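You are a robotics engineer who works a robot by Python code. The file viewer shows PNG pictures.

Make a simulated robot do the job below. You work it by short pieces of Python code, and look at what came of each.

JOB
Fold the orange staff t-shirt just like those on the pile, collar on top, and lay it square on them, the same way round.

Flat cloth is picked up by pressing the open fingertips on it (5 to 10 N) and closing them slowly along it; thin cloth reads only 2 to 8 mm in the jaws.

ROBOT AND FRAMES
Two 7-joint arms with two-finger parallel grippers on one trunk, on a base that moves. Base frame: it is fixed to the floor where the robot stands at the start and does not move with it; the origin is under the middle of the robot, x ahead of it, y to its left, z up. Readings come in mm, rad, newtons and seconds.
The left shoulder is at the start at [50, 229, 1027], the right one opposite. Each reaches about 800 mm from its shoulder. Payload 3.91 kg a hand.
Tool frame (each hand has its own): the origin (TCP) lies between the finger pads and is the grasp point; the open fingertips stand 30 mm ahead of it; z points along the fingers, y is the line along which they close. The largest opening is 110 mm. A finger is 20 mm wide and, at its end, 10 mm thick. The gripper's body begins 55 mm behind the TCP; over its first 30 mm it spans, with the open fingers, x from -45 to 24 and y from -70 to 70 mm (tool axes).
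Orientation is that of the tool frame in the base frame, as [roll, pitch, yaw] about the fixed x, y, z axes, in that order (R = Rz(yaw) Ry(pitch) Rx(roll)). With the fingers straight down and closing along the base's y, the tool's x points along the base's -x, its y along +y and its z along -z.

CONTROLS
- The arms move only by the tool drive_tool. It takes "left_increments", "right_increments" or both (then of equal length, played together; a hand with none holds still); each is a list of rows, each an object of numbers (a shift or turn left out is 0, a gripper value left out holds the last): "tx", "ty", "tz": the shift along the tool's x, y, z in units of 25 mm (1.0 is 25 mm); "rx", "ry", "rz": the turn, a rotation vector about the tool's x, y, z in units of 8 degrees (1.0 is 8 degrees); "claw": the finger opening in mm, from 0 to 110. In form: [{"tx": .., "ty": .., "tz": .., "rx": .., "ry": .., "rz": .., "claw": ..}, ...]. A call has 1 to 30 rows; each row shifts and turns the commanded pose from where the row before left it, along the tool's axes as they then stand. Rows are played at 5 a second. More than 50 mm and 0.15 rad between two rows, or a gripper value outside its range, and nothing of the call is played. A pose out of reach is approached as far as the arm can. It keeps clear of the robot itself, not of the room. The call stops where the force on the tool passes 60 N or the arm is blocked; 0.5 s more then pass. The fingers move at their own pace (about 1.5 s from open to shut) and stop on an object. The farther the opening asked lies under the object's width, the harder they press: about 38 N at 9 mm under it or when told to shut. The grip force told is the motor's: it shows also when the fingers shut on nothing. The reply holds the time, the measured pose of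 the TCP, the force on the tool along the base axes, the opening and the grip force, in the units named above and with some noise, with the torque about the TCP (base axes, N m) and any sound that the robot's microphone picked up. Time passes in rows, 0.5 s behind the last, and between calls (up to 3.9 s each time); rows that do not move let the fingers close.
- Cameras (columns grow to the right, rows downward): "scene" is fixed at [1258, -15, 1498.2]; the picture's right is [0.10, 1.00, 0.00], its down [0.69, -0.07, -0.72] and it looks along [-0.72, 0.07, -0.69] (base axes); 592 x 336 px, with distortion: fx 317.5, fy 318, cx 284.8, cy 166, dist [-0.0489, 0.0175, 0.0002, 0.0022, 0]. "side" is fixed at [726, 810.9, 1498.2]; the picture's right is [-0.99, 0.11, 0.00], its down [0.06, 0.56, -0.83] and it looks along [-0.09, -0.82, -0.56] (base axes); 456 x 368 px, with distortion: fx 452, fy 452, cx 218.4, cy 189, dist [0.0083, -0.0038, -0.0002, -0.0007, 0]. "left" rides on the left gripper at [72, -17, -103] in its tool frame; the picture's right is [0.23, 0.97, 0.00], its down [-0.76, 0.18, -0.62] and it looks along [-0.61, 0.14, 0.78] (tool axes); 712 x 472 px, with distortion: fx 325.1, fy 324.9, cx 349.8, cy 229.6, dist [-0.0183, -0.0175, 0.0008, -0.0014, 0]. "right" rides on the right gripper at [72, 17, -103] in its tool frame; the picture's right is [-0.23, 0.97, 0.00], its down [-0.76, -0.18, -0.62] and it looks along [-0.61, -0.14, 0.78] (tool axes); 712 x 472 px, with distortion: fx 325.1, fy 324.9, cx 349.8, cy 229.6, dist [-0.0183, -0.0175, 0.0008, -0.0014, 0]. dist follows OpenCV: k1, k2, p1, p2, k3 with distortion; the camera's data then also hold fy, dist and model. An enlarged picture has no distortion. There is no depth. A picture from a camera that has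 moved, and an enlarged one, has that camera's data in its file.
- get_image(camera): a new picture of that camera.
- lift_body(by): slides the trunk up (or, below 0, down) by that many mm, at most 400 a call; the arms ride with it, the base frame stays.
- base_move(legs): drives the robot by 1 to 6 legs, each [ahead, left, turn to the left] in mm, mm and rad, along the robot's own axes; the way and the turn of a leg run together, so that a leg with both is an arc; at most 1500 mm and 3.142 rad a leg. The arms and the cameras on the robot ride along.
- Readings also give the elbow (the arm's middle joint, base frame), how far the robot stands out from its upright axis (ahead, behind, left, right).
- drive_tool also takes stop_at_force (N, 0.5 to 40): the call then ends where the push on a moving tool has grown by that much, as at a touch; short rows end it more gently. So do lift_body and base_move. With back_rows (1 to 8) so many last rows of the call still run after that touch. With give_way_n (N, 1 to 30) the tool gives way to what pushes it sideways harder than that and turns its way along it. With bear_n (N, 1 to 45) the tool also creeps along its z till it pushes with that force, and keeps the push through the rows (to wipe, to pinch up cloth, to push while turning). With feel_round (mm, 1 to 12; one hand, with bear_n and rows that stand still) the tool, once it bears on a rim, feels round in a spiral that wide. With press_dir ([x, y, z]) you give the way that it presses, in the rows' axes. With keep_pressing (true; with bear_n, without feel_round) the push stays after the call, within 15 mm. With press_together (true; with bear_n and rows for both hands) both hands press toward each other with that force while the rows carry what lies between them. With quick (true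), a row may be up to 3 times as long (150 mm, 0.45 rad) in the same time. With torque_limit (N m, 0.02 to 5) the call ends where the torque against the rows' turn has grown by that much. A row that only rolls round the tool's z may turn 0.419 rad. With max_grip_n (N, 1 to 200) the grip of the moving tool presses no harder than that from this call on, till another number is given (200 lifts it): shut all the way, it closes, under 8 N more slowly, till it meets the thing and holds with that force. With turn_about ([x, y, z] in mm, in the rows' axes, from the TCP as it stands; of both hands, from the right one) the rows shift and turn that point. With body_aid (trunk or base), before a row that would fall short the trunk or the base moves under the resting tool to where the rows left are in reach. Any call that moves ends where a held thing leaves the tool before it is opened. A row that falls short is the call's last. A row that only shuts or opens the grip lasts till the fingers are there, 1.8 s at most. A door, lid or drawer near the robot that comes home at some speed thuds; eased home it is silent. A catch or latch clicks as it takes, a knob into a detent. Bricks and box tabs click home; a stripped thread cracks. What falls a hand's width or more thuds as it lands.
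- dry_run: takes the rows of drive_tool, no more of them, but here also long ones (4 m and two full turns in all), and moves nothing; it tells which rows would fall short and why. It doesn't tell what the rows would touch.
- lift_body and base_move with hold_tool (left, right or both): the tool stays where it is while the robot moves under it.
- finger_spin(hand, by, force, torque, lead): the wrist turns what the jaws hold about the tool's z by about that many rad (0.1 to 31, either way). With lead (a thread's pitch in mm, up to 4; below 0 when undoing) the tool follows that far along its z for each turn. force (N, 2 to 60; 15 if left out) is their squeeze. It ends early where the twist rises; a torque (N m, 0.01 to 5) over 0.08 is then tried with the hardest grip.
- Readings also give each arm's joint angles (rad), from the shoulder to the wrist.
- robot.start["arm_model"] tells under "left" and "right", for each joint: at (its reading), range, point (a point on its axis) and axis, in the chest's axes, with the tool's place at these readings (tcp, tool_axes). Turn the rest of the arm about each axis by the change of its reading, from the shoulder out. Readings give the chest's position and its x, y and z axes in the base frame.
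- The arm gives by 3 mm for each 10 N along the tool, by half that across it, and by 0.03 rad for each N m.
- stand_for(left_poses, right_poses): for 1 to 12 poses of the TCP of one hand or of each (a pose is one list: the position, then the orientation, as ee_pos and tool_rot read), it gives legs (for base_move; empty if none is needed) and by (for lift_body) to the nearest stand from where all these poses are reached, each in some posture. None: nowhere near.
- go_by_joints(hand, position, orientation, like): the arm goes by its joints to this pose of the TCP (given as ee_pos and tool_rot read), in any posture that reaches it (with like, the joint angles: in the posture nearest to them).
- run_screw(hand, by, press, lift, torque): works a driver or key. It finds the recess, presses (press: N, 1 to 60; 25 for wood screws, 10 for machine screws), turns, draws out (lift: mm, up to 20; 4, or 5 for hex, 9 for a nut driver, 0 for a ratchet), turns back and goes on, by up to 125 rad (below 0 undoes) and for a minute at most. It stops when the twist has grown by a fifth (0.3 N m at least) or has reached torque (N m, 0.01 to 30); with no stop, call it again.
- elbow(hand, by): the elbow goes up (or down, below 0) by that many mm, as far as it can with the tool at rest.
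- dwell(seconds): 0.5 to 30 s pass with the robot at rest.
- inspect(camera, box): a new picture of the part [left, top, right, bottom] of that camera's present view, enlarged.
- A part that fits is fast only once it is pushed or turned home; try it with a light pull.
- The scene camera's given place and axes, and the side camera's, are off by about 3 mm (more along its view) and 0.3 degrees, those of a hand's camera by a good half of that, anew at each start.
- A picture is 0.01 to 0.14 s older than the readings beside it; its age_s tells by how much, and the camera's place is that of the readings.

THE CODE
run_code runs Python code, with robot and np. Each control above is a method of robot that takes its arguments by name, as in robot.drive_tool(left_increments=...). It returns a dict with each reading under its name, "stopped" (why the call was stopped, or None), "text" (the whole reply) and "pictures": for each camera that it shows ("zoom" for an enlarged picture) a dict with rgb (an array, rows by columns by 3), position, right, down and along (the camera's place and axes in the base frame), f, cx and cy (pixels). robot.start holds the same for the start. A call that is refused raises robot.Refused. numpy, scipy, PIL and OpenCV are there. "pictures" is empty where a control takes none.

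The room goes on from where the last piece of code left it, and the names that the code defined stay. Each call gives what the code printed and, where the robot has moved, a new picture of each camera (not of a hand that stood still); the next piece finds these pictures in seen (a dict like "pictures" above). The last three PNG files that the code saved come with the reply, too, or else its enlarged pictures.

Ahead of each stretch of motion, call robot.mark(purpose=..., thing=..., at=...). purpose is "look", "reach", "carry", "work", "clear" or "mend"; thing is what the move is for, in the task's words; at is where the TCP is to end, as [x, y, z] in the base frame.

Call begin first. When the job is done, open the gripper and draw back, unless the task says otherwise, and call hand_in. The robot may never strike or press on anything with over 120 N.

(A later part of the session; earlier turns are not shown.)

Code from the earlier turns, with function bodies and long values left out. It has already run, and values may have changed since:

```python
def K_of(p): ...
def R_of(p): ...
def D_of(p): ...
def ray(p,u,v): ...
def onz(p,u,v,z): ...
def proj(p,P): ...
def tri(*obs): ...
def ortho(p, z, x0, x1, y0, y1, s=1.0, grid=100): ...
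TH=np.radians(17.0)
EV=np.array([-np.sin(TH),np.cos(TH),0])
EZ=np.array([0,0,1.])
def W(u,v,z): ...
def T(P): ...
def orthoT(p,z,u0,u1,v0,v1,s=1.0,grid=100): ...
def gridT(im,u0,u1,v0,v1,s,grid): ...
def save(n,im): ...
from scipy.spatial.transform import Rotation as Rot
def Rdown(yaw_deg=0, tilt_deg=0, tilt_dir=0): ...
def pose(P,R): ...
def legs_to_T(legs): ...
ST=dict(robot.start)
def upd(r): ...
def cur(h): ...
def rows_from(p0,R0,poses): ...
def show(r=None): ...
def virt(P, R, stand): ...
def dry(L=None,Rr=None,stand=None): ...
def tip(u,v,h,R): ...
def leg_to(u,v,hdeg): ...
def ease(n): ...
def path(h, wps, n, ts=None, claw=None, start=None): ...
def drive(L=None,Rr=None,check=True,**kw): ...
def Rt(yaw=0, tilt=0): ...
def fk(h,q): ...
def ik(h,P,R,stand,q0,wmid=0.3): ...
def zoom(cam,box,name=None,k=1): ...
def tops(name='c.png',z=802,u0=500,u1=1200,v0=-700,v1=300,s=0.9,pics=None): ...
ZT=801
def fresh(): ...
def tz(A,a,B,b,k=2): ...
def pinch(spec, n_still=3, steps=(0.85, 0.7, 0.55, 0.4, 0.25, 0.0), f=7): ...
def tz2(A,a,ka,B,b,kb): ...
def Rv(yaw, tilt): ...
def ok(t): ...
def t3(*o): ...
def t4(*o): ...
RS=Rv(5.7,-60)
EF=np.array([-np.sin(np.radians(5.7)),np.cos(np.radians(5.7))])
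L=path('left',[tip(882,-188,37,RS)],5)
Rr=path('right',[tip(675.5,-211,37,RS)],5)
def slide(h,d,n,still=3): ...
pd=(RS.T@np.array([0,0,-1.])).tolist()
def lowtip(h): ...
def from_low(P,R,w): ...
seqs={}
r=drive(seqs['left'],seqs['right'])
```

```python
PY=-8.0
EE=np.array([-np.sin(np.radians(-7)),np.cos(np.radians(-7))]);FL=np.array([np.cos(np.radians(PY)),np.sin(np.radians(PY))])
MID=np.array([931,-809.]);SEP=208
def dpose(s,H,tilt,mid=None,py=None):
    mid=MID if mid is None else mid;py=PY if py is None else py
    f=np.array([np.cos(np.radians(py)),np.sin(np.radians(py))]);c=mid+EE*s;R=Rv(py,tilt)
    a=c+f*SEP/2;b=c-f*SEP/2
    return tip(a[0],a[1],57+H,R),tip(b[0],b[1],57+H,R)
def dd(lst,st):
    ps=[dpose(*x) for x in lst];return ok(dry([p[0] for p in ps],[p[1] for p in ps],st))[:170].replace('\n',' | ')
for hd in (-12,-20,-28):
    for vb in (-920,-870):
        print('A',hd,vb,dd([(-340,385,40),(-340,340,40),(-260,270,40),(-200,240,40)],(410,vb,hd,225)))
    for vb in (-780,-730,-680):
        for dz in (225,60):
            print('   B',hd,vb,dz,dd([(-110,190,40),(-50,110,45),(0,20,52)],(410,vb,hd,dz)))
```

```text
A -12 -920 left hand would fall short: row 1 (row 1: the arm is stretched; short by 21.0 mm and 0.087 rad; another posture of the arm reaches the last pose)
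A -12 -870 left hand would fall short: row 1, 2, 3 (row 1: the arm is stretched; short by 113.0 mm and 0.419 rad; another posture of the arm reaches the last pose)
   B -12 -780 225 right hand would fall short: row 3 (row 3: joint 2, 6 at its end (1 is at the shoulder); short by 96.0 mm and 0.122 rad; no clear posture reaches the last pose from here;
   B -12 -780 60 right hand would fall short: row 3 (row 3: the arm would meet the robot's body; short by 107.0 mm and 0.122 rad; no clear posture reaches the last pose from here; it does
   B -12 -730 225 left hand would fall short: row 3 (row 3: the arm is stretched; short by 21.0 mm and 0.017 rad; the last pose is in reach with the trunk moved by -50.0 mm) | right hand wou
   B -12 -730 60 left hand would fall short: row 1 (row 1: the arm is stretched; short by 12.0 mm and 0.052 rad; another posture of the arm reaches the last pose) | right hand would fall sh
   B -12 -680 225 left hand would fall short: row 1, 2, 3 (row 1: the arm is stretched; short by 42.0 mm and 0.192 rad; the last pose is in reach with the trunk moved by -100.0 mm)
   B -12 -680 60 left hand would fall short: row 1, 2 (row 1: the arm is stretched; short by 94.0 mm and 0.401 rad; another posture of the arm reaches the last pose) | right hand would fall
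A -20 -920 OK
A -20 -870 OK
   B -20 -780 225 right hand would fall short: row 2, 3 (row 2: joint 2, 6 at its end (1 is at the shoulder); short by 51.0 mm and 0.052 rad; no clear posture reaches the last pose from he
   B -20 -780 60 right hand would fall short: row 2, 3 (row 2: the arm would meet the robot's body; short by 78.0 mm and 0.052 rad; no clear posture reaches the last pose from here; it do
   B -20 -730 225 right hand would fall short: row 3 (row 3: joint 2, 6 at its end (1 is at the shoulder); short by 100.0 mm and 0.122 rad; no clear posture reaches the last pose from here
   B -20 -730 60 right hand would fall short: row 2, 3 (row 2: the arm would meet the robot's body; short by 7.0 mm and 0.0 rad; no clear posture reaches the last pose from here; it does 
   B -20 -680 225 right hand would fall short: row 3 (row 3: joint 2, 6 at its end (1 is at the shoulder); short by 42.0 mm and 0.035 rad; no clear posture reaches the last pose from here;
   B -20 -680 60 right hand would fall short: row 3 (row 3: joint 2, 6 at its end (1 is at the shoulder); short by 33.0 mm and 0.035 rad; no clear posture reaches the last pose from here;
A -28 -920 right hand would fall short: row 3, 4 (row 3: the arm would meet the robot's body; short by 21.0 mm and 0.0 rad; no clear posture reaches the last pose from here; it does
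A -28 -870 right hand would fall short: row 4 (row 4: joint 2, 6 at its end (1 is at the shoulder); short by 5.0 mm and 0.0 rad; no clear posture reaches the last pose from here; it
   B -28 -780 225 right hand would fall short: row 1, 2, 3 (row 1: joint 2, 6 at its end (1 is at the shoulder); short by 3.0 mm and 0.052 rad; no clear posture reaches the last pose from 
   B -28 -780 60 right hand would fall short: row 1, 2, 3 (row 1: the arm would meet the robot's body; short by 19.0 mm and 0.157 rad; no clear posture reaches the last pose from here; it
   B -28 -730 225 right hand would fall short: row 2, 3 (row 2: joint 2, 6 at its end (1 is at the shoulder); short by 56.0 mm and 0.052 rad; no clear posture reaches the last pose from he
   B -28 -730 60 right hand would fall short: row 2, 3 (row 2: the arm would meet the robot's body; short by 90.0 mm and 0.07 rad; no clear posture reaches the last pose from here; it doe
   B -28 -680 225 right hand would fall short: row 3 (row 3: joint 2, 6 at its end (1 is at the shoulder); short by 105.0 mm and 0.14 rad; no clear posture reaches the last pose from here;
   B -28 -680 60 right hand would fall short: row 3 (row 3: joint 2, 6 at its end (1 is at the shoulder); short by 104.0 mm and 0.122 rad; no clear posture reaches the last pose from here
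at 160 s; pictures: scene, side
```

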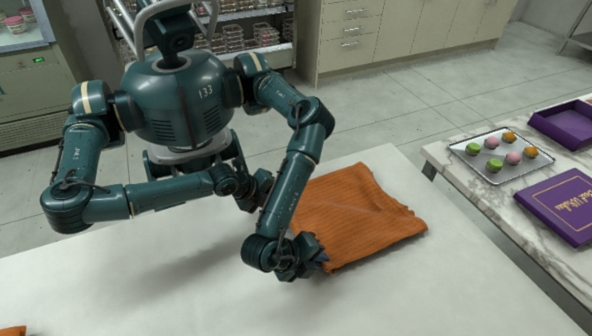

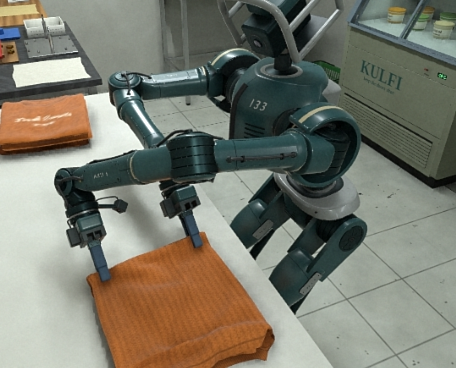

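```python
robot.mark(purpose='carry',thing='folded orange t-shirt, turned collar side up, onto the pile',at=W(1034,-800,ZT+95).tolist())
ts=[0.45,1.0]
L=path('left',[tip(876,-135,105,Rv(5.7,-32)),tip(880,-160,215,Rv(5.7,-8))],16,ts,claw=(0,0));Rr=path('right',[tip(669,-156,105,Rv(5.7,-32)),tip(673,-181,215,Rv(5.7,-8))],16,ts,claw=(0,0))
r=drive(L,Rr)
if r:
    zoom('scene',[200,90,450,290],'a.png',2);zoom('side',[40,110,290,368],'b.png',2)
```

```text
stopped: None t 163.4
left T [ 881.  -163.9 1044.7] tip [ 880.6 -159.8 1015. ] z [-0.01  0.14 -0.99] y [-0.1   0.99  0.14] F [-0.  -0.1 -0.6] w 7.6 g 20.7 q [2.11, 0.4, -1.86, 1.1, 1.94, -1.84, 0.75] elb [ 642.  -21. 1173.]
right T [ 673.  -185.9 1045.1] tip [ 672.7 -181.7 1015.4] z [-0.01  0.14 -0.99] y [-0.1   0.99  0.14] F [-0.2 -0.4 -0.3] w 7.8 g 24.6 q [2.12, -0.18, -1.48, 1.29, -1.03, 1.56, -1.72] elb [ 644. -507. 1186.]
base [ 339.3 -349.9] -0.1 chest z 1027.9 [590.0, 300.0, 400.0, 300.0]
at 164 s; pictures: scene, right, left, side, a.png, b.png
```

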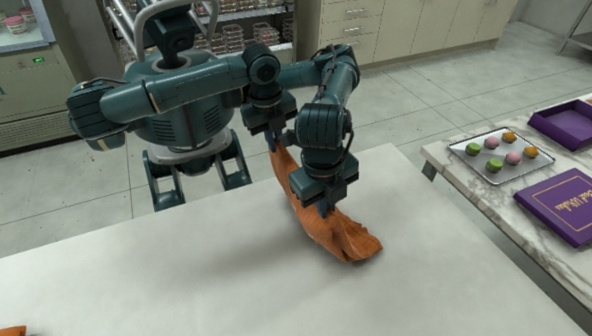

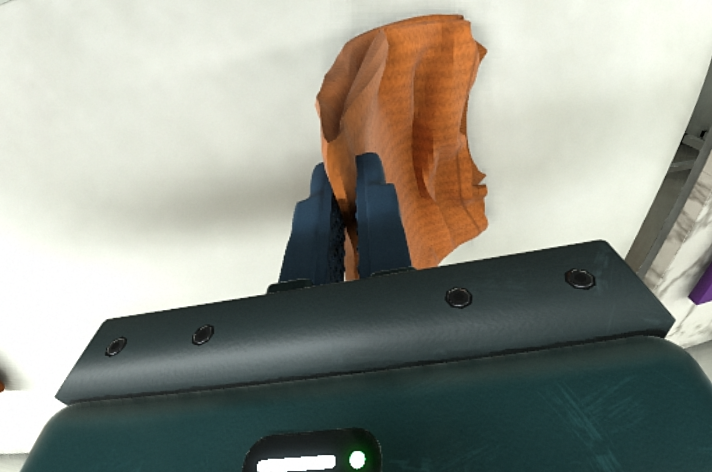

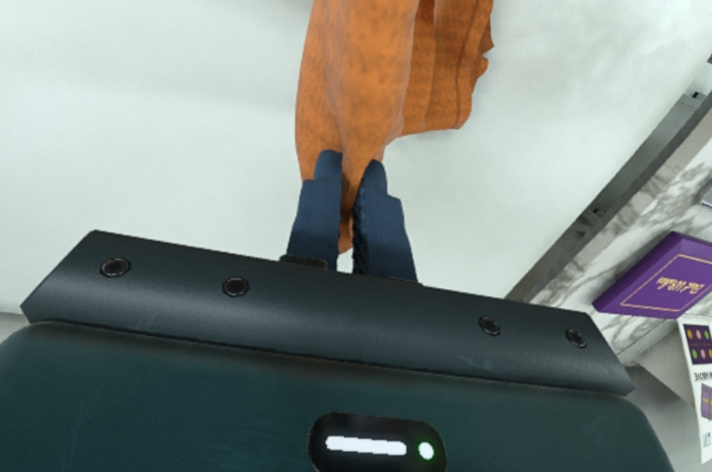

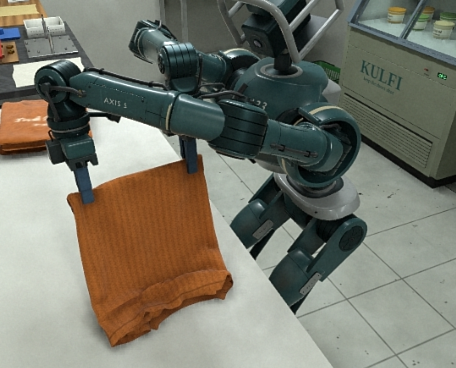

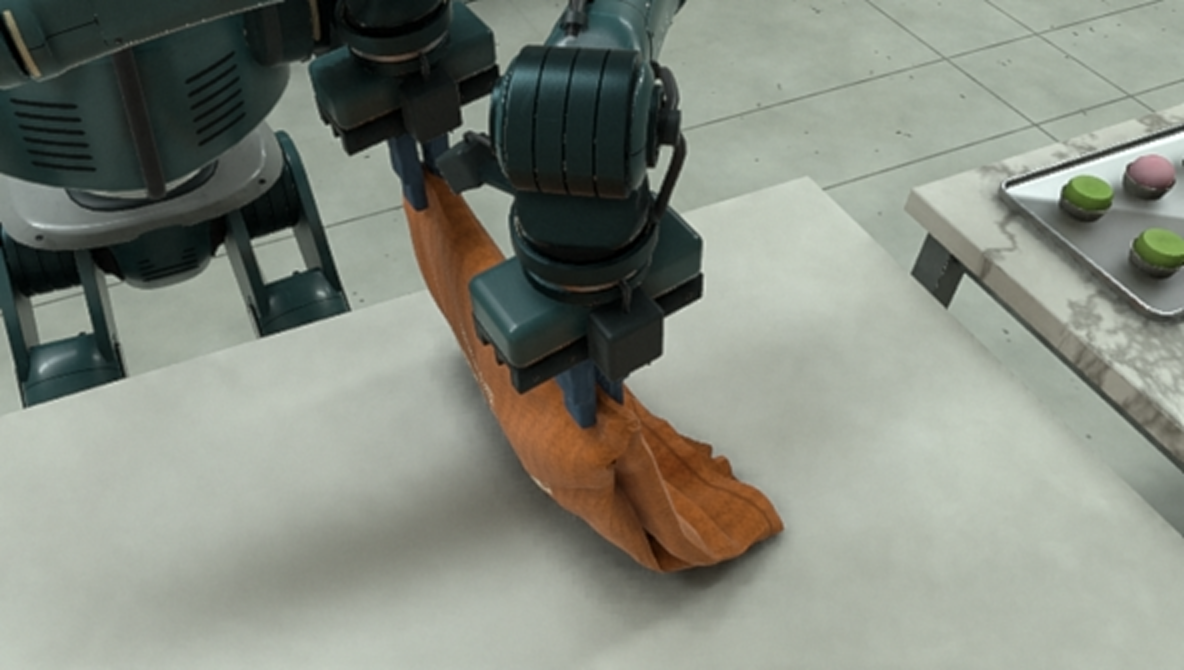

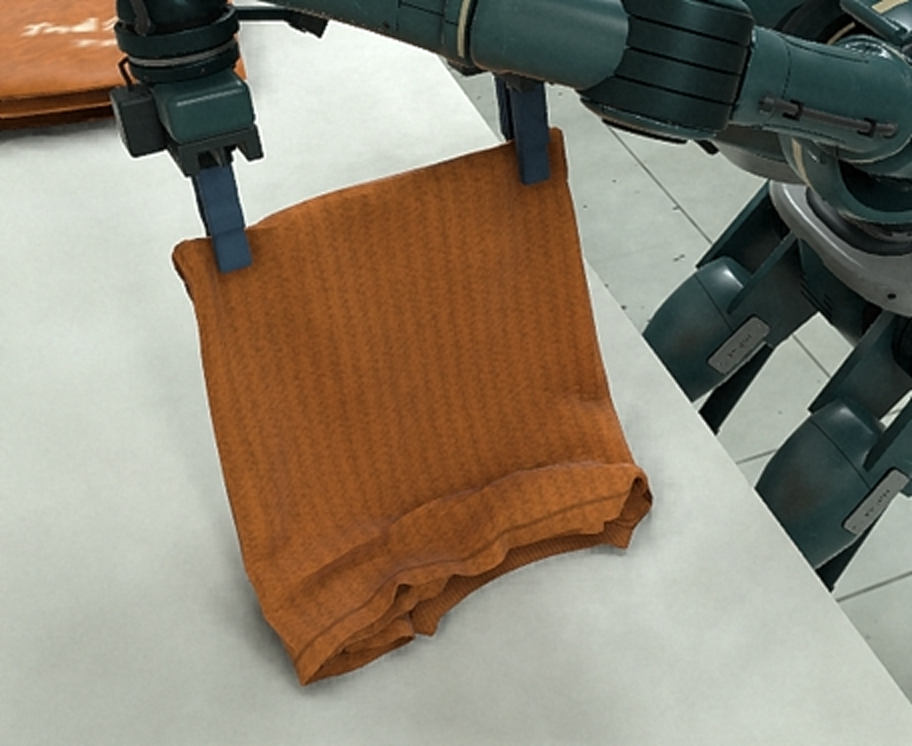

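```python
show()
r=robot.lift_body(by=215);show(r)
za=zoom('scene',[200,0,450,260],'a.png',2);zb=zoom('side',[20,30,270,300],'b.png',2)
```

```text
left T [ 881.  -163.9 1044.7] tip [ 880.6 -159.8 1015. ] z [-0.01  0.14 -0.99] y [-0.1   0.99  0.14] F [-0.  -0.1 -0.6] w 7.6 g 20.7 q [2.11, 0.4, -1.86, 1.1, 1.94, -1.84, 0.75] elb [ 642.  -21. 1173.]
right T [ 673.  -185.9 1045.1] tip [ 672.7 -181.7 1015.4] z [-0.01  0.14 -0.99] y [-0.1   0.99  0.14] F [-0.2 -0.4 -0.3] w 7.8 g 24.6 q [2.12, -0.18, -1.48, 1.29, -1.03, 1.56, -1.72] elb [ 644. -507. 1186.]
base [ 339.3 -349.9] -0.1 chest z 1027.9 [590.0, 300.0, 400.0, 300.0]
stopped: None t 171.1
left T [ 881.  -163.8 1258.5] tip [ 880.6 -159.6 1228.8] z [-0.01  0.14 -0.99] y [-0.1   0.99  0.14] F [-0.2  0.1 -0.7] w 7.6 g 20.6 q [2.12, 0.4, -1.88, 1.1, 1.96, -1.82, 0.74] elb [ 641.  -21. 1392.]
right T [ 673.3 -185.7 1259.4] tip [ 673.  -181.5 1229.7] z [-0.01  0.14 -0.99] y [-0.1   0.99  0.14] F [-0.1 -0.2 -0.8] w 7.8 g 25.1 q [2.12, -0.18, -1.5, 1.29, -1.02, 1.55, -1.72] elb [ 643. -508. 1403.]
base [ 339.3 -349.9] -0.1 chest z 1243.4 [600.0, 300.0, 400.0, 300.0]
at 172 s; pictures: scene, right, left, side, a.png, b.png
```

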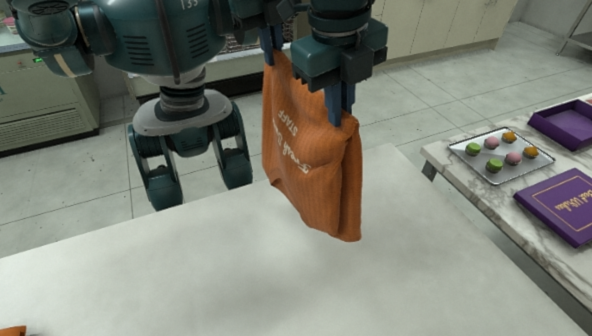

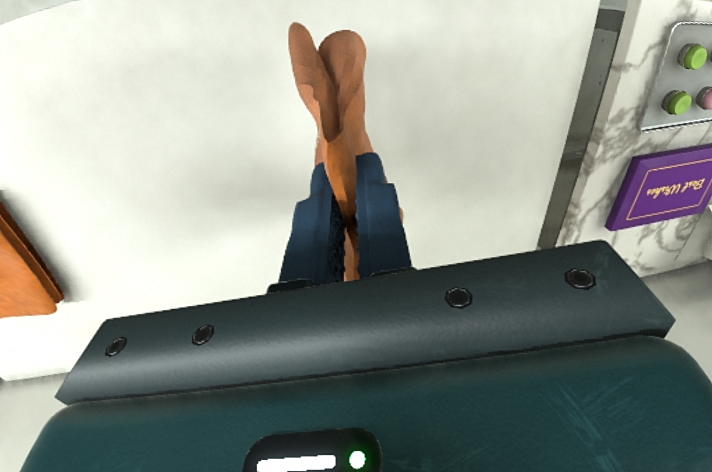

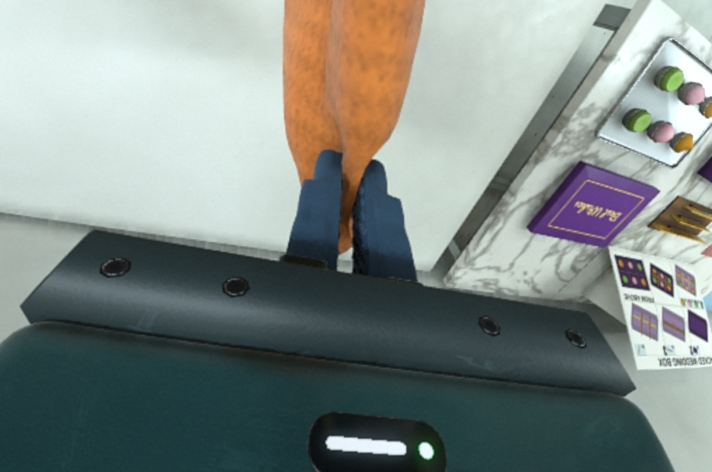

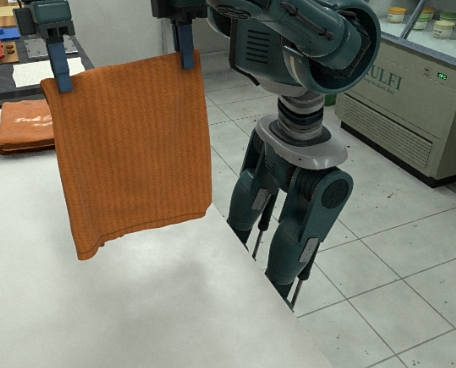

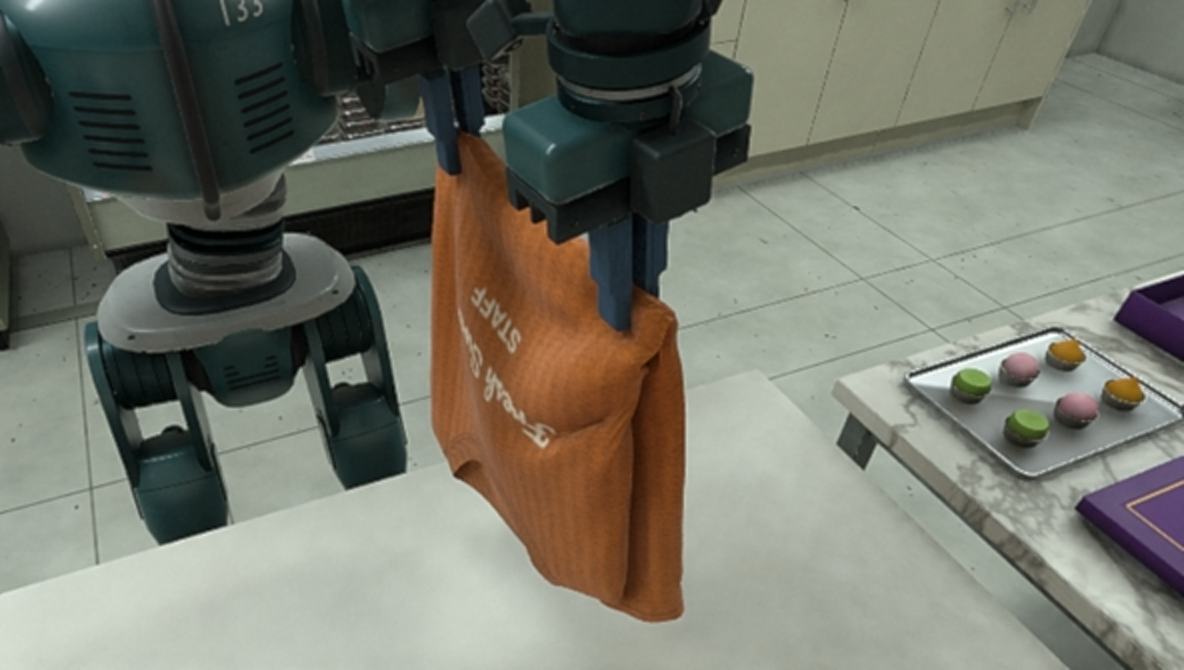

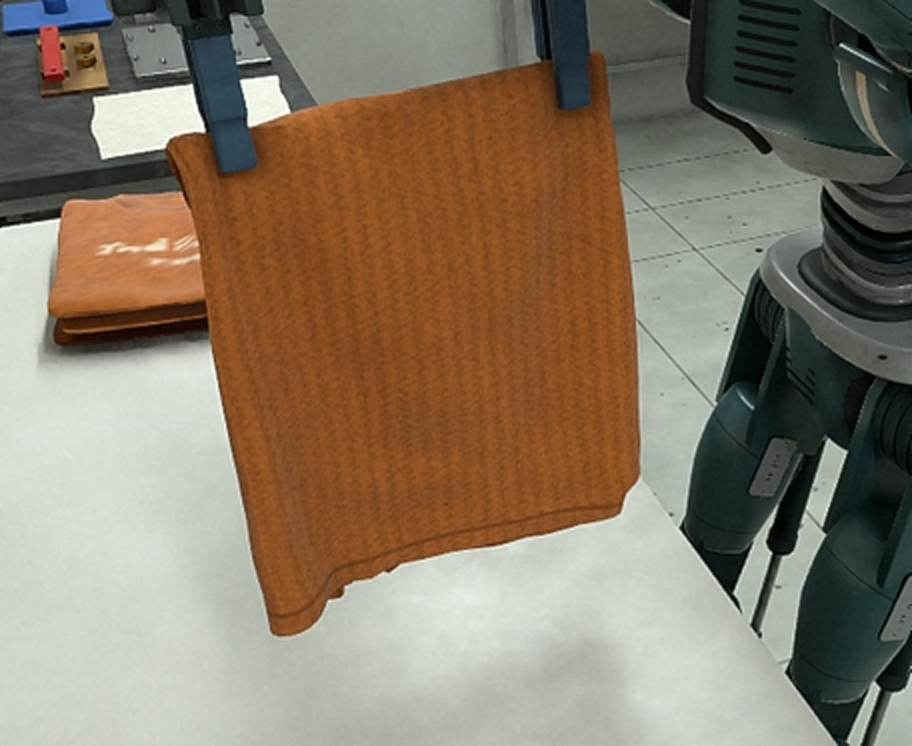

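```python
print('far hem corner',t4((za,668,620,2),(zb,288,635,2)))
print('far top corner',t4((za,674,315,2),(zb,170,145,2)))
def onplane(p,u,v,P0,n):
    o,d=ray(p,u,v);return T(o+d*((P0-o)@n)/(d@n)).round()
nrm=Rv(5.7,0)[:,1]
for n,(u,v) in dict(nearhem=(620,513),nearside=(638,480),midhem=(470,548),farhem=(288,635),neartop=(604,55)).items():
    print(n,[onplane(zb,u/2,v/2,W(777,-170+o,0),nrm).tolist() for o in (0,25)])
for n,(u,v) in dict(nearcollartip=(455,476),farcollartip=(555,583),farshoulder=(622,612)).items():
    print(n,[onplane(za,u/2,v/2,W(777,-170+o,0),nrm).tolist() for o in (-20,0,20)])
# where the hands would be after riding to stand A
def ride(h,st):
    p,R=cur(h);b=ST['robot x, y, heading'];A=Rot.from_euler('z',TH+np.radians(st[2])-b[2]).as_matrix()
    return T(A@(p+30*R[:,2]-np.array([b[0],b[1],0]))+W(st[0],st[1],0)).round()
print(ride('left',(410,-890,-20)),ride('right',(410,-890,-20)))
print(dd([(-150,380,10),(-250,380,28),(-345,372,38),(-335,325,38),(-215,215,40)],(410,-890,-20,0)))
```

```text
far hem corner (array([ 913.7, -102.5,  920.4]), [1.7, 1.7])
far top corner (array([ 914.7, -156.5, 1244.6]), [0.1, 0.1])
nearhem [[640.0, -184.0, 884.0], [651.0, -158.0, 905.0]]
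nearside [[624.0, -185.0, 911.0], [634.0, -159.0, 931.0]]
midhem [[768.0, -171.0, 899.0], [774.0, -145.0, 919.0]]
farhem [[911.0, -157.0, 874.0], [911.0, -132.0, 896.0]]
neartop [[645.0, -183.0, 1254.0], [655.0, -157.0, 1263.0]]
nearcollartip [[675.0, -200.0, 897.0], [631.0, -185.0, 845.0], [586.0, -169.0, 794.0]]
farcollartip [[861.0, -182.0, 945.0], [833.0, -164.0, 898.0], [804.0, -147.0, 851.0]]
farshoulder [[943.0, -173.0, 1013.0], [921.0, -156.0, 971.0], [899.0, -138.0, 930.0]]
[ 984. -895. 1229.] [ 781. -845. 1230.]
OK
at 173 s; pictures: scene, side
```

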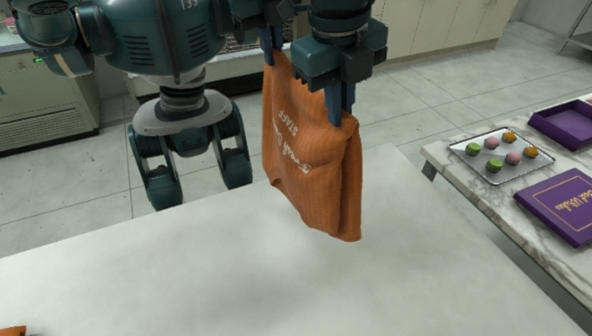

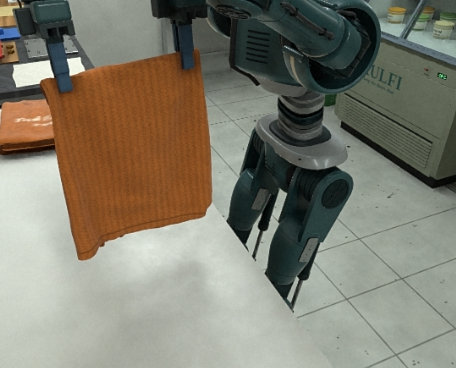

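```python
r=robot.base_move(legs=[leg_to(410,-890,-20)]);show(r)
def dpath(lst,n,ts=None,**kw):
    ps=[dpose(*x,**kw) for x in lst]
    if ts is None:
        p0=(cur('left')[0]+cur('right')[0])/2;c=[p0]+[(a[0]+b[0])/2 for a,b in ps]
        d=np.cumsum([np.linalg.norm(c[i+1]-c[i])+1 for i in range(len(ps))]);ts=d/d[-1]
    return path('left',[p[0] for p in ps],n,ts,claw=(0,0)),path('right',[p[1] for p in ps],n,ts,claw=(0,0))
if r['stopped'] is None:
    L,Rr=dpath([(-200,372,10),(-325,362,26)],18)
    r=drive(L,Rr)
    zb=zoom('side',[0,0,150,170],'b.png',2)
```

```text
stopped: stopped in leg 1: the robot was blocked (the scanner: something stands in the base's way); the commanded pose is now the measured one t 179.0
left T [ 936.6 -372.7 1259.7] tip [ 936.6 -368.5 1230. ] z [ 0.    0.14 -0.99] y [0.   0.99 0.14] F [-0.3 -0.2 -1.2] w 7.6 g 20.1 q [2.12, 0.4, -1.88, 1.1, 1.96, -1.82, 0.74] elb [ 713. -207. 1392.]
right T [ 727.6 -373.1 1260.2] tip [ 727.7 -369.  1230.5] z [ 0.    0.14 -0.99] y [0.   0.99 0.14] F [-0.6  0.2 -1.1] w 7.8 g 25.0 q [2.12, -0.18, -1.49, 1.29, -1.02, 1.55, -1.72] elb [ 664. -690. 1403.]
base [ 375.3 -504.6] -5.8 chest z 1243.2 [590.0, 300.0, 400.0, 300.0]
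at 179 s; pictures: scene, right, left, side
```

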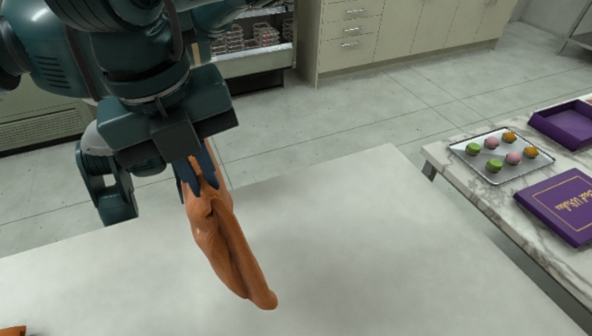

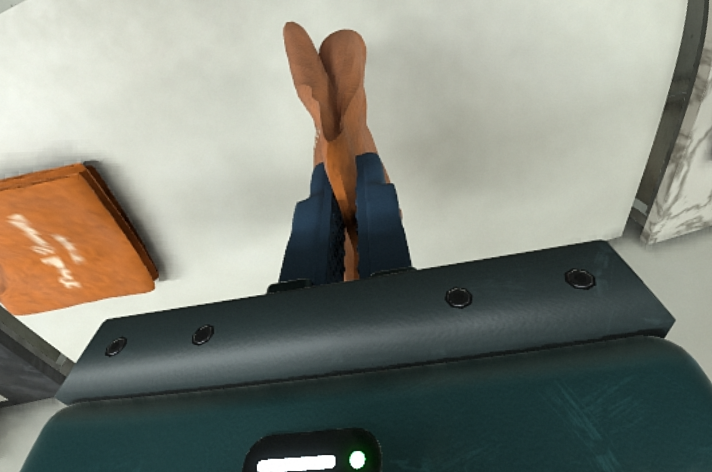

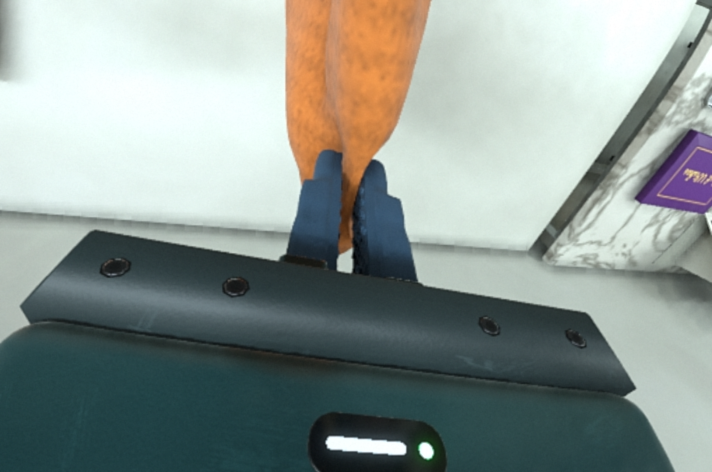

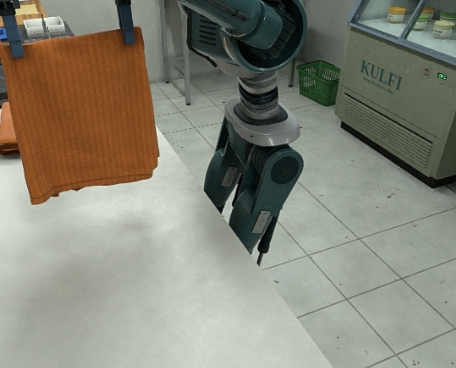

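```python
print(r['text'][:600])
zb=zoom('side',[170,90,330,280],'b.png',2);za=zoom('scene',[40,110,230,260],'a.png',2)
def legs_to_T2(legs):
    x,y,h=ST['robot x, y, heading']
    for a,l,t in legs:
        x+=a*np.cos(h)-l*np.sin(h);y+=a*np.sin(h)+l*np.cos(h);h+=t
    return T([x,y,0])[:2].round(),round(np.degrees(h-TH))
for lst in ([(-325,362,26),(-335,325,38),(-215,215,40)],[(-325,362,38)],[(-215,215,40),(-60,90,40)],[(-60,90,40),(0,20,40)],[(0,20,60)],[(0,20,30)]):
    ps=[dpose(*x) for x in lst]
    q=robot.stand_for(left_poses=[pose(*p[0]) for p in ps],right_poses=[pose(*p[1]) for p in ps])
    print(lst,q['legs'],q['by'],legs_to_T2(q['legs']) if q['legs'] is not None else None)
```

```text
time_s: 179.0
left_ee_pos: [1004.6, -82.6, 1259.7]
left_tool_rot: [3.002, 0.0, -2.849]
left_contact_force: [-0.2, -0.3, -1.2]
left_moment: [0.09, 0.0, 0.01]
left_width: 7.6
left_grip_force: 20.1
left_joint angles: [2.124, 0.396, -1.885, 1.103, 1.955, -1.824, 0.745]
left_elbow: [742.1, 10.1, 1392.1]
right_ee_pos: [804.9, -144.1, 1260.2]
right_tool_rot: [3.002, 0.003, -2.846]
right_contact_force: [-0.6, 0.0, -1.1]
right_moment: [0.06, -0.08, 0.02]
right_width: 7.8
right_grip_force: 25.0
right_joint angles: [2.124, -0.176, -1.494, 1.292, -1.019, 1.55, -1.723]
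right_elbow: [836.7, -466.1, 1403.2]

[(-325, 362, 26), (-335, 325, 38), (-215, 215, 40)] None None None
[(-325, 362, 38)] None None None
[(-215, 215, 40), (-60, 90, 40)] None None None
[(-60, 90, 40), (0, 20, 40)] None None None
[(0, 20, 60)] None None None
[(0, 20, 30)] [[75.0, -300.0, 0.0]] -200.0 (array([ 420., -811.]), -6)
at 179 s; pictures: scene, side, b.png, a.png
```

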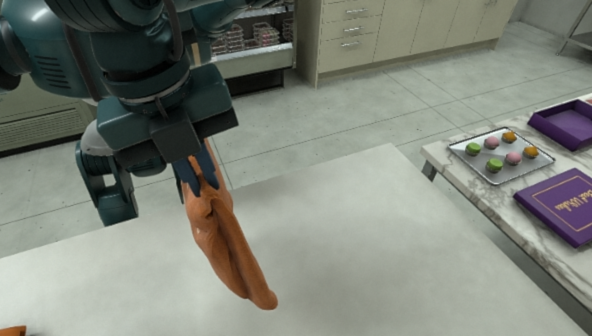

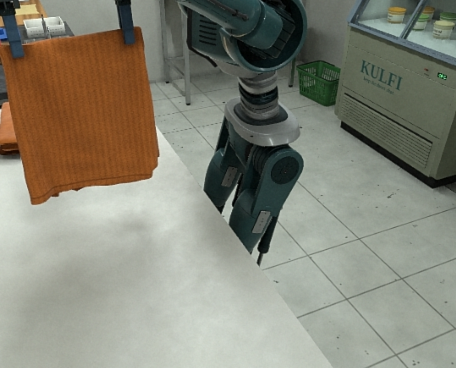

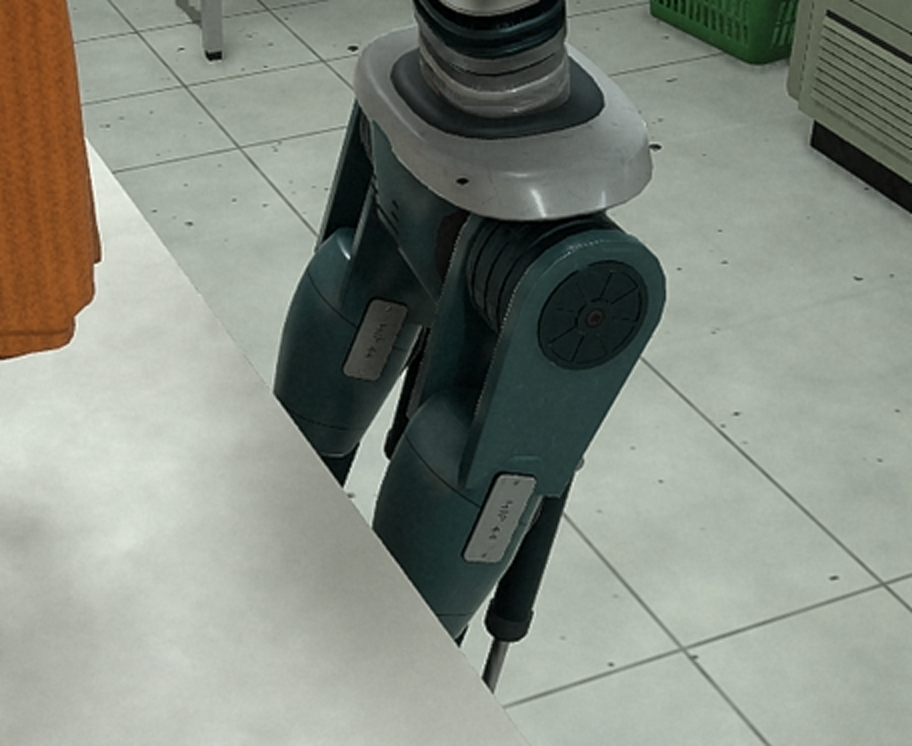

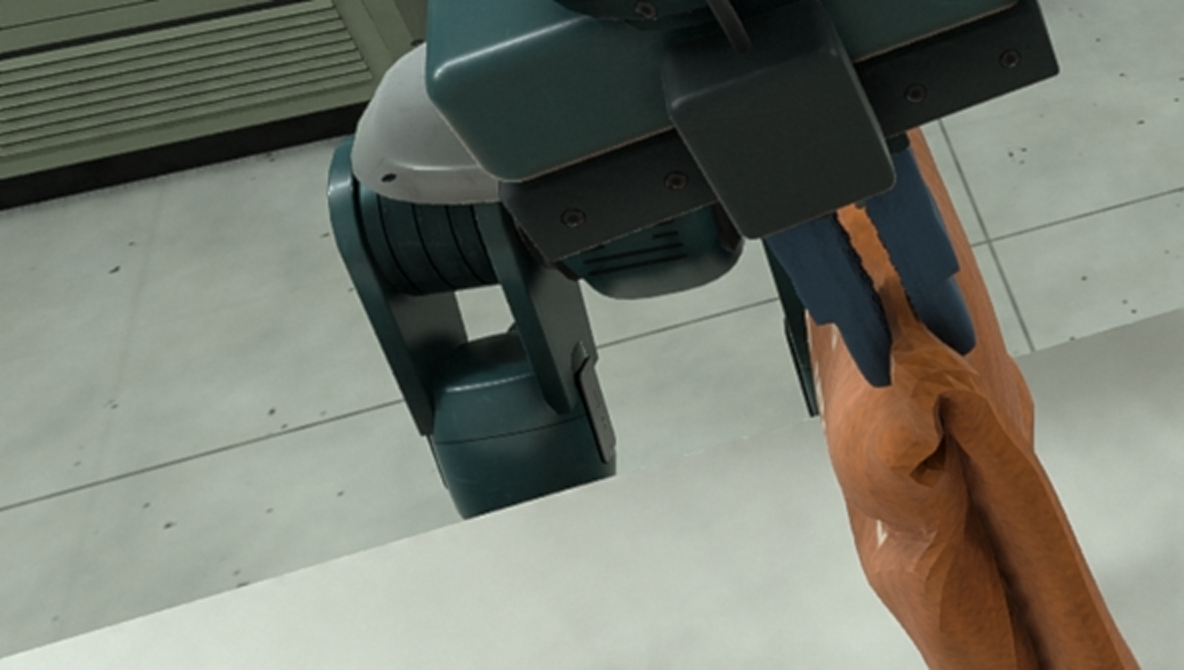

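```python
for v in (-500,-800,-950):
  for u,z in [(1030,1150),(1050,1150),(1030,1050),(1060,1050),(1020,1250),(1040,1200),(1065,950)]:
    q=robot.stand_for(left_poses=[pose(W(u+23,v+229,z),Rdown())],right_poses=[pose(W(u-23,v-229,z),Rdown())])
    if q['legs'] is not None: print(v,u,z,q['by'],legs_to_T2(q['legs']))
for hd,ub in ((-20,338),(-26,330),(-32,322)):
    for vb in (-960,-1010,-1060):
        print('A',hd,ub,vb,dd([(-330,362,35),(-335,320,38),(-260,285,38),(-200,225,38)],(ub,vb,hd,0)),'|| low',dd([(-200,225,38)],(ub,vb,hd,-130))[:90])
```

```text
-800 1030 1050 -100.0 (array([ 420., -811.]), -6)
-950 1030 1050 -100.0 (array([ 412., -885.]), -6)
A -20 338 -960 left hand would fall short: row 1, 2 (row 1: joint 4 at its end (1 is at the shoulder); short by 34.0 mm and 0.14 rad; another posture of the arm reaches the last pose) | r || low right hand would fall short: row 1 (row 1: the arm would meet the robot's body; short by 7
A -20 338 -1010 right hand would fall short: row 1, 2, 3, 4 (row 1: the arm would meet the robot's body; short by 24.0 mm and 0.122 rad; no clear posture reaches the last pose from here; || low right hand would fall short: row 1 (row 1: the arm would meet the robot's body; short by 7
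A -20 338 -1060 right hand would fall short: row 1, 2, 3, 4 (row 1: the arm would meet the robot's body; short by 59.0 mm and 0.367 rad; no clear posture reaches the last pose from here; || low right hand would fall short: row 1 (row 1: the arm would meet the robot's body; short by 8
A -26 330 -960 right hand would fall short: row 1, 2, 3, 4 (row 1: the arm would meet the robot's body; short by 34.0 mm and 0.157 rad; no clear posture reaches the last pose from here; || low right hand would fall short: row 1 (row 1: the arm would meet the robot's body; short by 7
A -26 330 -1010 right hand would fall short: row 1, 2, 3, 4 (row 1: the arm would meet the robot's body; short by 67.0 mm and 0.401 rad; no clear posture reaches the last pose from here; || low right hand would fall short: row 1 (row 1: the arm would meet the robot's body; short by 8
A -26 330 -1060 right hand would fall short: row 1, 2, 3, 4 (row 1: the arm would meet the robot's body; short by 64.0 mm and 0.506 rad; no clear posture reaches the last pose from here; || low right hand would fall short: row 1 (row 1: joint 2 at its end (1 is at the shoulder); shor
A -32 322 -960 right hand would fall short: row 1, 2, 3, 4 (row 1: the arm would meet the robot's body; short by 81.0 mm and 0.454 rad; no clear posture reaches the last pose from here; || low right hand would fall short: row 1 (row 1: the arm would meet the robot's body; short by 8
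A -32 322 -1010 right hand would fall short: row 1, 2, 3, 4 (row 1: the arm would meet the robot's body; short by 74.0 mm and 0.541 rad; no clear posture reaches the last pose from here; || low right hand would fall short: row 1 (row 1: the arm would meet the robot's body; short by 1
A -32 322 -1060 right hand would fall short: row 1, 2, 3, 4 (row 1: the arm would meet the robot's body; short by 70.0 mm and 0.593 rad; no clear posture reaches the last pose from here; || low right hand would fall short: row 1 (row 1: joint 2 at its end (1 is at the shoulder); shor
at 179 s; pictures: scene, side
```

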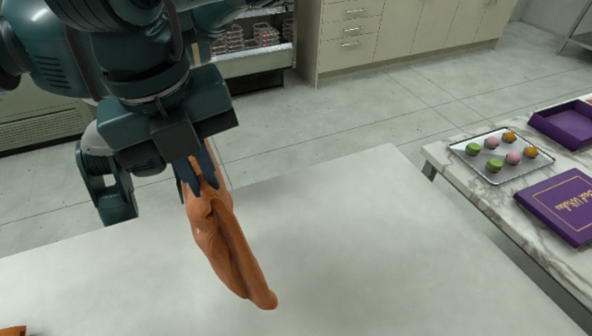

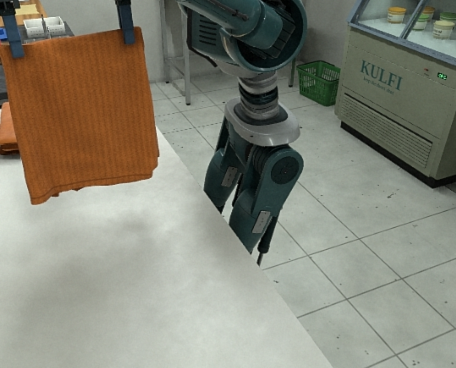

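```python
def short(t):
    import re
    if t=='OK': return 'OK'
    return ' '.join(re.findall(r'(left|right) hand would fall short: (row [\d, ]+)\(row \d+: ([^;]{0,28})',t) and ['%s %s %s'%x for x in re.findall(r'(left|right) hand would fall short: (row [\d, ]+)\(row \d+: ([^;]{0,28})',t)] or [t[:60]])
def dd2(lst,st):
    ps=[dpose(*x) for x in lst];t=dry([p[0] for p in ps],[p[1] for p in ps],st)
    return 'OK' if 'every row' in t else short(t)
for hd,ub in ((-6,415),(-12,405),(-18,396)):
    for vb in (-930,-980,-1030,-1080):
        for tl in (15,30):
            print(hd,ub,vb,tl,dd2([(-320,350,tl),(-330,315,tl),(-260,285,tl),(-200,225,tl)],(ub,vb,hd,-100)))
```

```text
-6 415 -930 15 left row 1, 2, 3, 4  the arm would meet the other
-6 415 -930 30 left row 1, 2, 3  the arm is stretched
-6 415 -980 15 left row 1, 2, 3  the arm is stretched
-6 415 -980 30 left row 1, 2, 3  the arm is stretched
-6 415 -1030 15 left row 1, 2, 3  the arm would meet the other
-6 415 -1030 30 left row 1  the arm would meet the other right row 4  the arm would meet the robot
-6 415 -1080 15 left row 1, 2  the arm is stretched
-6 415 -1080 30 right row 3, 4  the arm would meet the robot
-12 405 -930 15 left row 1, 2, 3  the arm would meet the other
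-12 405 -930 30 left row 1, 2, 3  joint 4 at its end (1 is at 
-12 405 -980 15 left row 1, 2, 3  the arm would meet the other
-12 405 -980 30 left row 1, 2  the arm is stretched right row 4  the arm would meet the robot
-12 405 -1030 15 left row 1, 2  the arm is stretched
-12 405 -1030 30 right row 3, 4  the arm would meet the robot
-12 405 -1080 15 left row 1  the arm would meet the other right row 4  the arm would meet the robot
-12 405 -1080 30 right row 1, 3, 4  the arm would meet the robot
-18 396 -930 15 left row 1, 2, 3  the arm is stretched
-18 396 -930 30 left row 1, 2  joint 4 at its end (1 is at  right row 4  the arm would meet the robot
-18 396 -980 15 left row 1, 2  the arm is stretched
-18 396 -980 30 right row 4  the arm would meet the robot
-18 396 -1030 15 left row 1  the arm is stretched right row 4  the arm would meet the robot
-18 396 -1030 30 right row 3, 4  the arm would meet the robot
-18 396 -1080 15 right row 3, 4  the arm would meet the robot
-18 396 -1080 30 right row 1, 2, 3, 4  the arm would meet the robot
at 179 s; pictures: scene, side
```

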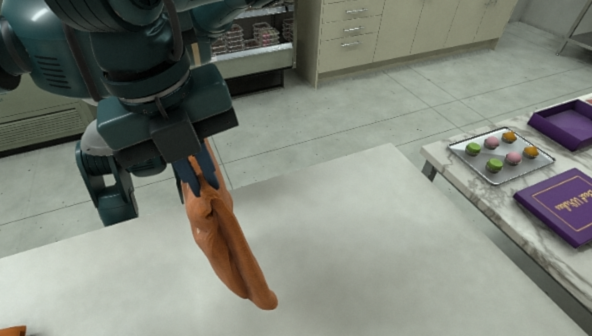

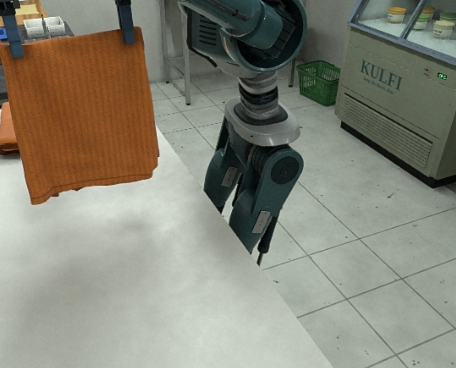

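```python
print('A',dd2([(-320,350,32),(-328,318,32),(-290,300,30),(-250,275,28)],(396,-975,-18,-100)))
for hd,ub in ((-12,405),(-18,396)):
    for vb in (-820,-860,-900):
        print('B',hd,ub,vb,dd2([(-250,275,28),(-200,240,28),(-150,200,28),(-120,170,28)],(ub,vb,hd,-100)))
for hd,ub in ((-8,414),(-14,403),(-20,393)):
    for vb in (-660,-700,-740,-780):
        for dz in (-100,-200):
            print('C',hd,ub,vb,dz,dd2([(-140,190,28),(-70,120,32),(0,20,36),(0,20,50)],(ub,vb,hd,dz)))
```

```text
A OK
B -12 405 -820 left row 1, 2  the arm is stretched
B -12 405 -860 left row 1, 2  joint 4 at its end (1 is at 
B -12 405 -900 left row 1  the arm is stretched
B -18 396 -820 left row 1, 2  the arm is stretched
B -18 396 -860 left row 1  the arm is stretched
B -18 396 -900 right row 4  joint 2, 6 at its end (1 is 
C -8 414 -660 -100 left row 1, 2, 3, 4  the arm is stretched right row 4  the arm would meet the other
C -8 414 -660 -200 left row 1, 2, 3  the arm is stretched
C -8 414 -700 -100 left row 1, 2  joint 4 at its end (1 is at 
C -8 414 -700 -200 left row 1, 2, 3  joint 4 at its end (1 is at 
C -8 414 -740 -100 left row 1, 2  joint 4 at its end (1 is at 
C -8 414 -740 -200 left row 1, 2  the arm is stretched
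C -8 414 -780 -100 left row 1  the arm is stretched right row 4  joint 2, 6 at its end (1 is 
C -8 414 -780 -200 left row 1, 2  the arm is stretched right row 4  joint 2, 6 at its end (1 is 
C -14 403 -660 -100 left row 1, 2, 3  the arm is stretched
C -14 403 -660 -200 left row 1, 2, 3  joint 4 at its end (1 is at 
C -14 403 -700 -100 left row 1, 2  the arm is stretched
C -14 403 -700 -200 left row 1, 2  joint 4 at its end (1 is at 
C -14 403 -740 -100 left row 1  joint 4 at its end (1 is at  right row 4  joint 2, 6 at its end (1 is 
C -14 403 -740 -200 left row 1, 2  joint 4 at its end (1 is at  right row 4  joint 2, 6 at its end (1 is 
C -14 403 -780 -100 right row 3, 4  joint 2, 6 at its end (1 is 
C -14 403 -780 -200 left row 1  joint 4 at its end (1 is at  right row 3, 4  joint 2, 6 at its end (1 is 
C -20 393 -660 -100 left row 1, 2  the arm is stretched
C -20 393 -660 -200 left row 1, 2  the arm is stretched
C -20 393 -700 -100 left row 1, 2  the arm is stretched right row 4  joint 2, 6 at its end (1 is 
C -20 393 -700 -200 left row 1, 2  joint 4 at its end (1 is at  right row 4  joint 2, 6 at its end (1 is 
C -20 393 -740 -100 right row 3, 4  joint 2, 6 at its end (1 is 
C -20 393 -740 -200 left row 1, 2  joint 4 at its end (1 is at  right row 3, 4  joint 2, 6 at its end (1 is 
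C -20 393 -780 -100 right row 3, 4  joint 2, 6 at its end (1 is 
C -20 393 -780 -200 left row 1  the arm is stretched right row 3, 4  the arm would meet the robot
at 179 s; pictures: scene, side
```

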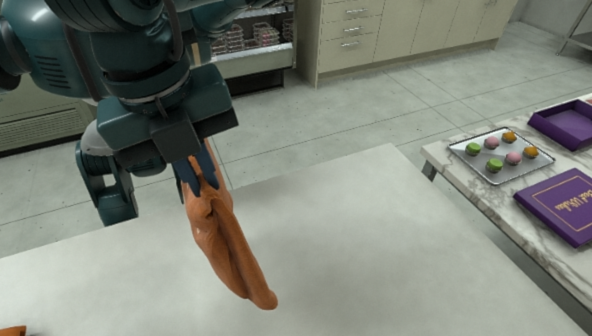

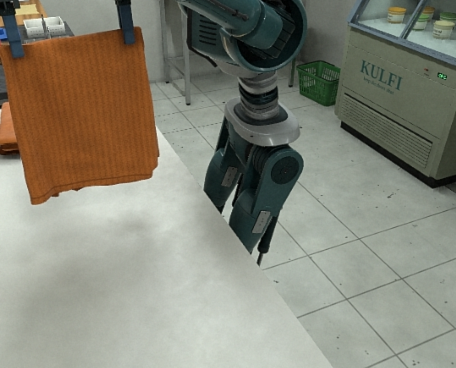

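```python
SA=(396,-975,-18)
a,b=dpose(-318,357,32);a=virt(*a,SA);b=virt(*b,SA)
r=drive(path('left',[a],12,claw=(0,0)),path('right',[b],12,claw=(0,0)))
if r and r['stopped'] is None:
    r=robot.lift_body(by=-100,hold_tool='both');show(r)
if r and r['stopped'] is None:
    r=robot.base_move(legs=[leg_to(*SA)]);show(r)
zb=zoom('side',[0,0,160,170],'b.png',2)
```

```text
stopped: None t 181.9
left T [ 994.7 -522.6 1239.6] tip [ 995.8 -538.6 1214.2] z [ 0.04 -0.53 -0.85] y [-0.06  0.84 -0.53] F [-0.4  0.2 -0.5] w 7.3 g 20.1 q [1.87, 0.25, -1.62, 0.8, 2.18, -1.4, 0.75] elb [ 746. -255. 1332.]
right T [ 787.4 -537.4 1240.2] tip [ 788.6 -553.2 1214.7] z [ 0.04 -0.53 -0.85] y [-0.06  0.85 -0.53] F [-0.3 -0.1 -1.1] w 7.6 g 24.2 q [2.3, -0.14, -1.94, 1.32, -1.02, 1.88, -2.1] elb [ 639. -701. 1440.]
base [ 375.3 -504.6] -5.8 chest z 1242.7 [660.0, 300.0, 350.0, 300.0]
stopped: None t 184.4
left T [ 994.  -521.3 1239.8] tip [ 995.1 -537.2 1214.4] z [ 0.03 -0.53 -0.85] y [-0.06  0.84 -0.53] F [-0.1  0.3 -0.3] w 7.3 g 20.2 q [2.0, -0.06, -1.52, 0.16, 2.14, -1.74, 0.57] elb [ 724. -349. 1275.]
right T [ 786.9 -537.1 1241.2] tip [ 788.2 -553.1 1215.8] z [ 0.04 -0.53 -0.85] y [-0.07  0.84 -0.53] F [-0.2 -0.4 -1.3] w 7.6 g 24.0 q [2.49, -0.21, -2.01, 1.06, -0.88, 2.02, -2.35] elb [ 599. -676. 1377.]
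base [ 375.3 -504.6] -5.8 chest z 1144.3 [660.0, 300.0, 300.0, 300.0]
stopped: stopped in leg 1: the robot was blocked (the scanner: something stands in the base's way); the commanded pose is now the measured one t 192.6
left T [ 1003.5 -1046.1  1239.4] tip [ 1001.7 -1061.9  1214. ] z [-0.06 -0.53 -0.85] y [ 0.09  0.84 -0.53] F [-0.4  0.2 -0.5] w 7.3 g 19.7 q [2.0, -0.06, -1.52, 0.16, 2.14, -1.73, 0.57] elb [ 769. -827. 1275.]
right T [  796.8 -1024.   1240.4] tip [  795.2 -1039.9  1215. ] z [-0.05 -0.53 -0.85] y [ 0.09  0.84 -0.53] F [-0.1 -0.5 -1. ] w 7.6 g 24.1 q [2.49, -0.21, -2.01, 1.06, -0.88, 2.01, -2.35] elb [  587. -1127.  1377.]
base [ 400.  -918.4] -16.5 chest z 1144.4 [660.0, 300.0, 300.0, 300.0]
at 193 s; pictures: scene, right, left, side, b.png
```

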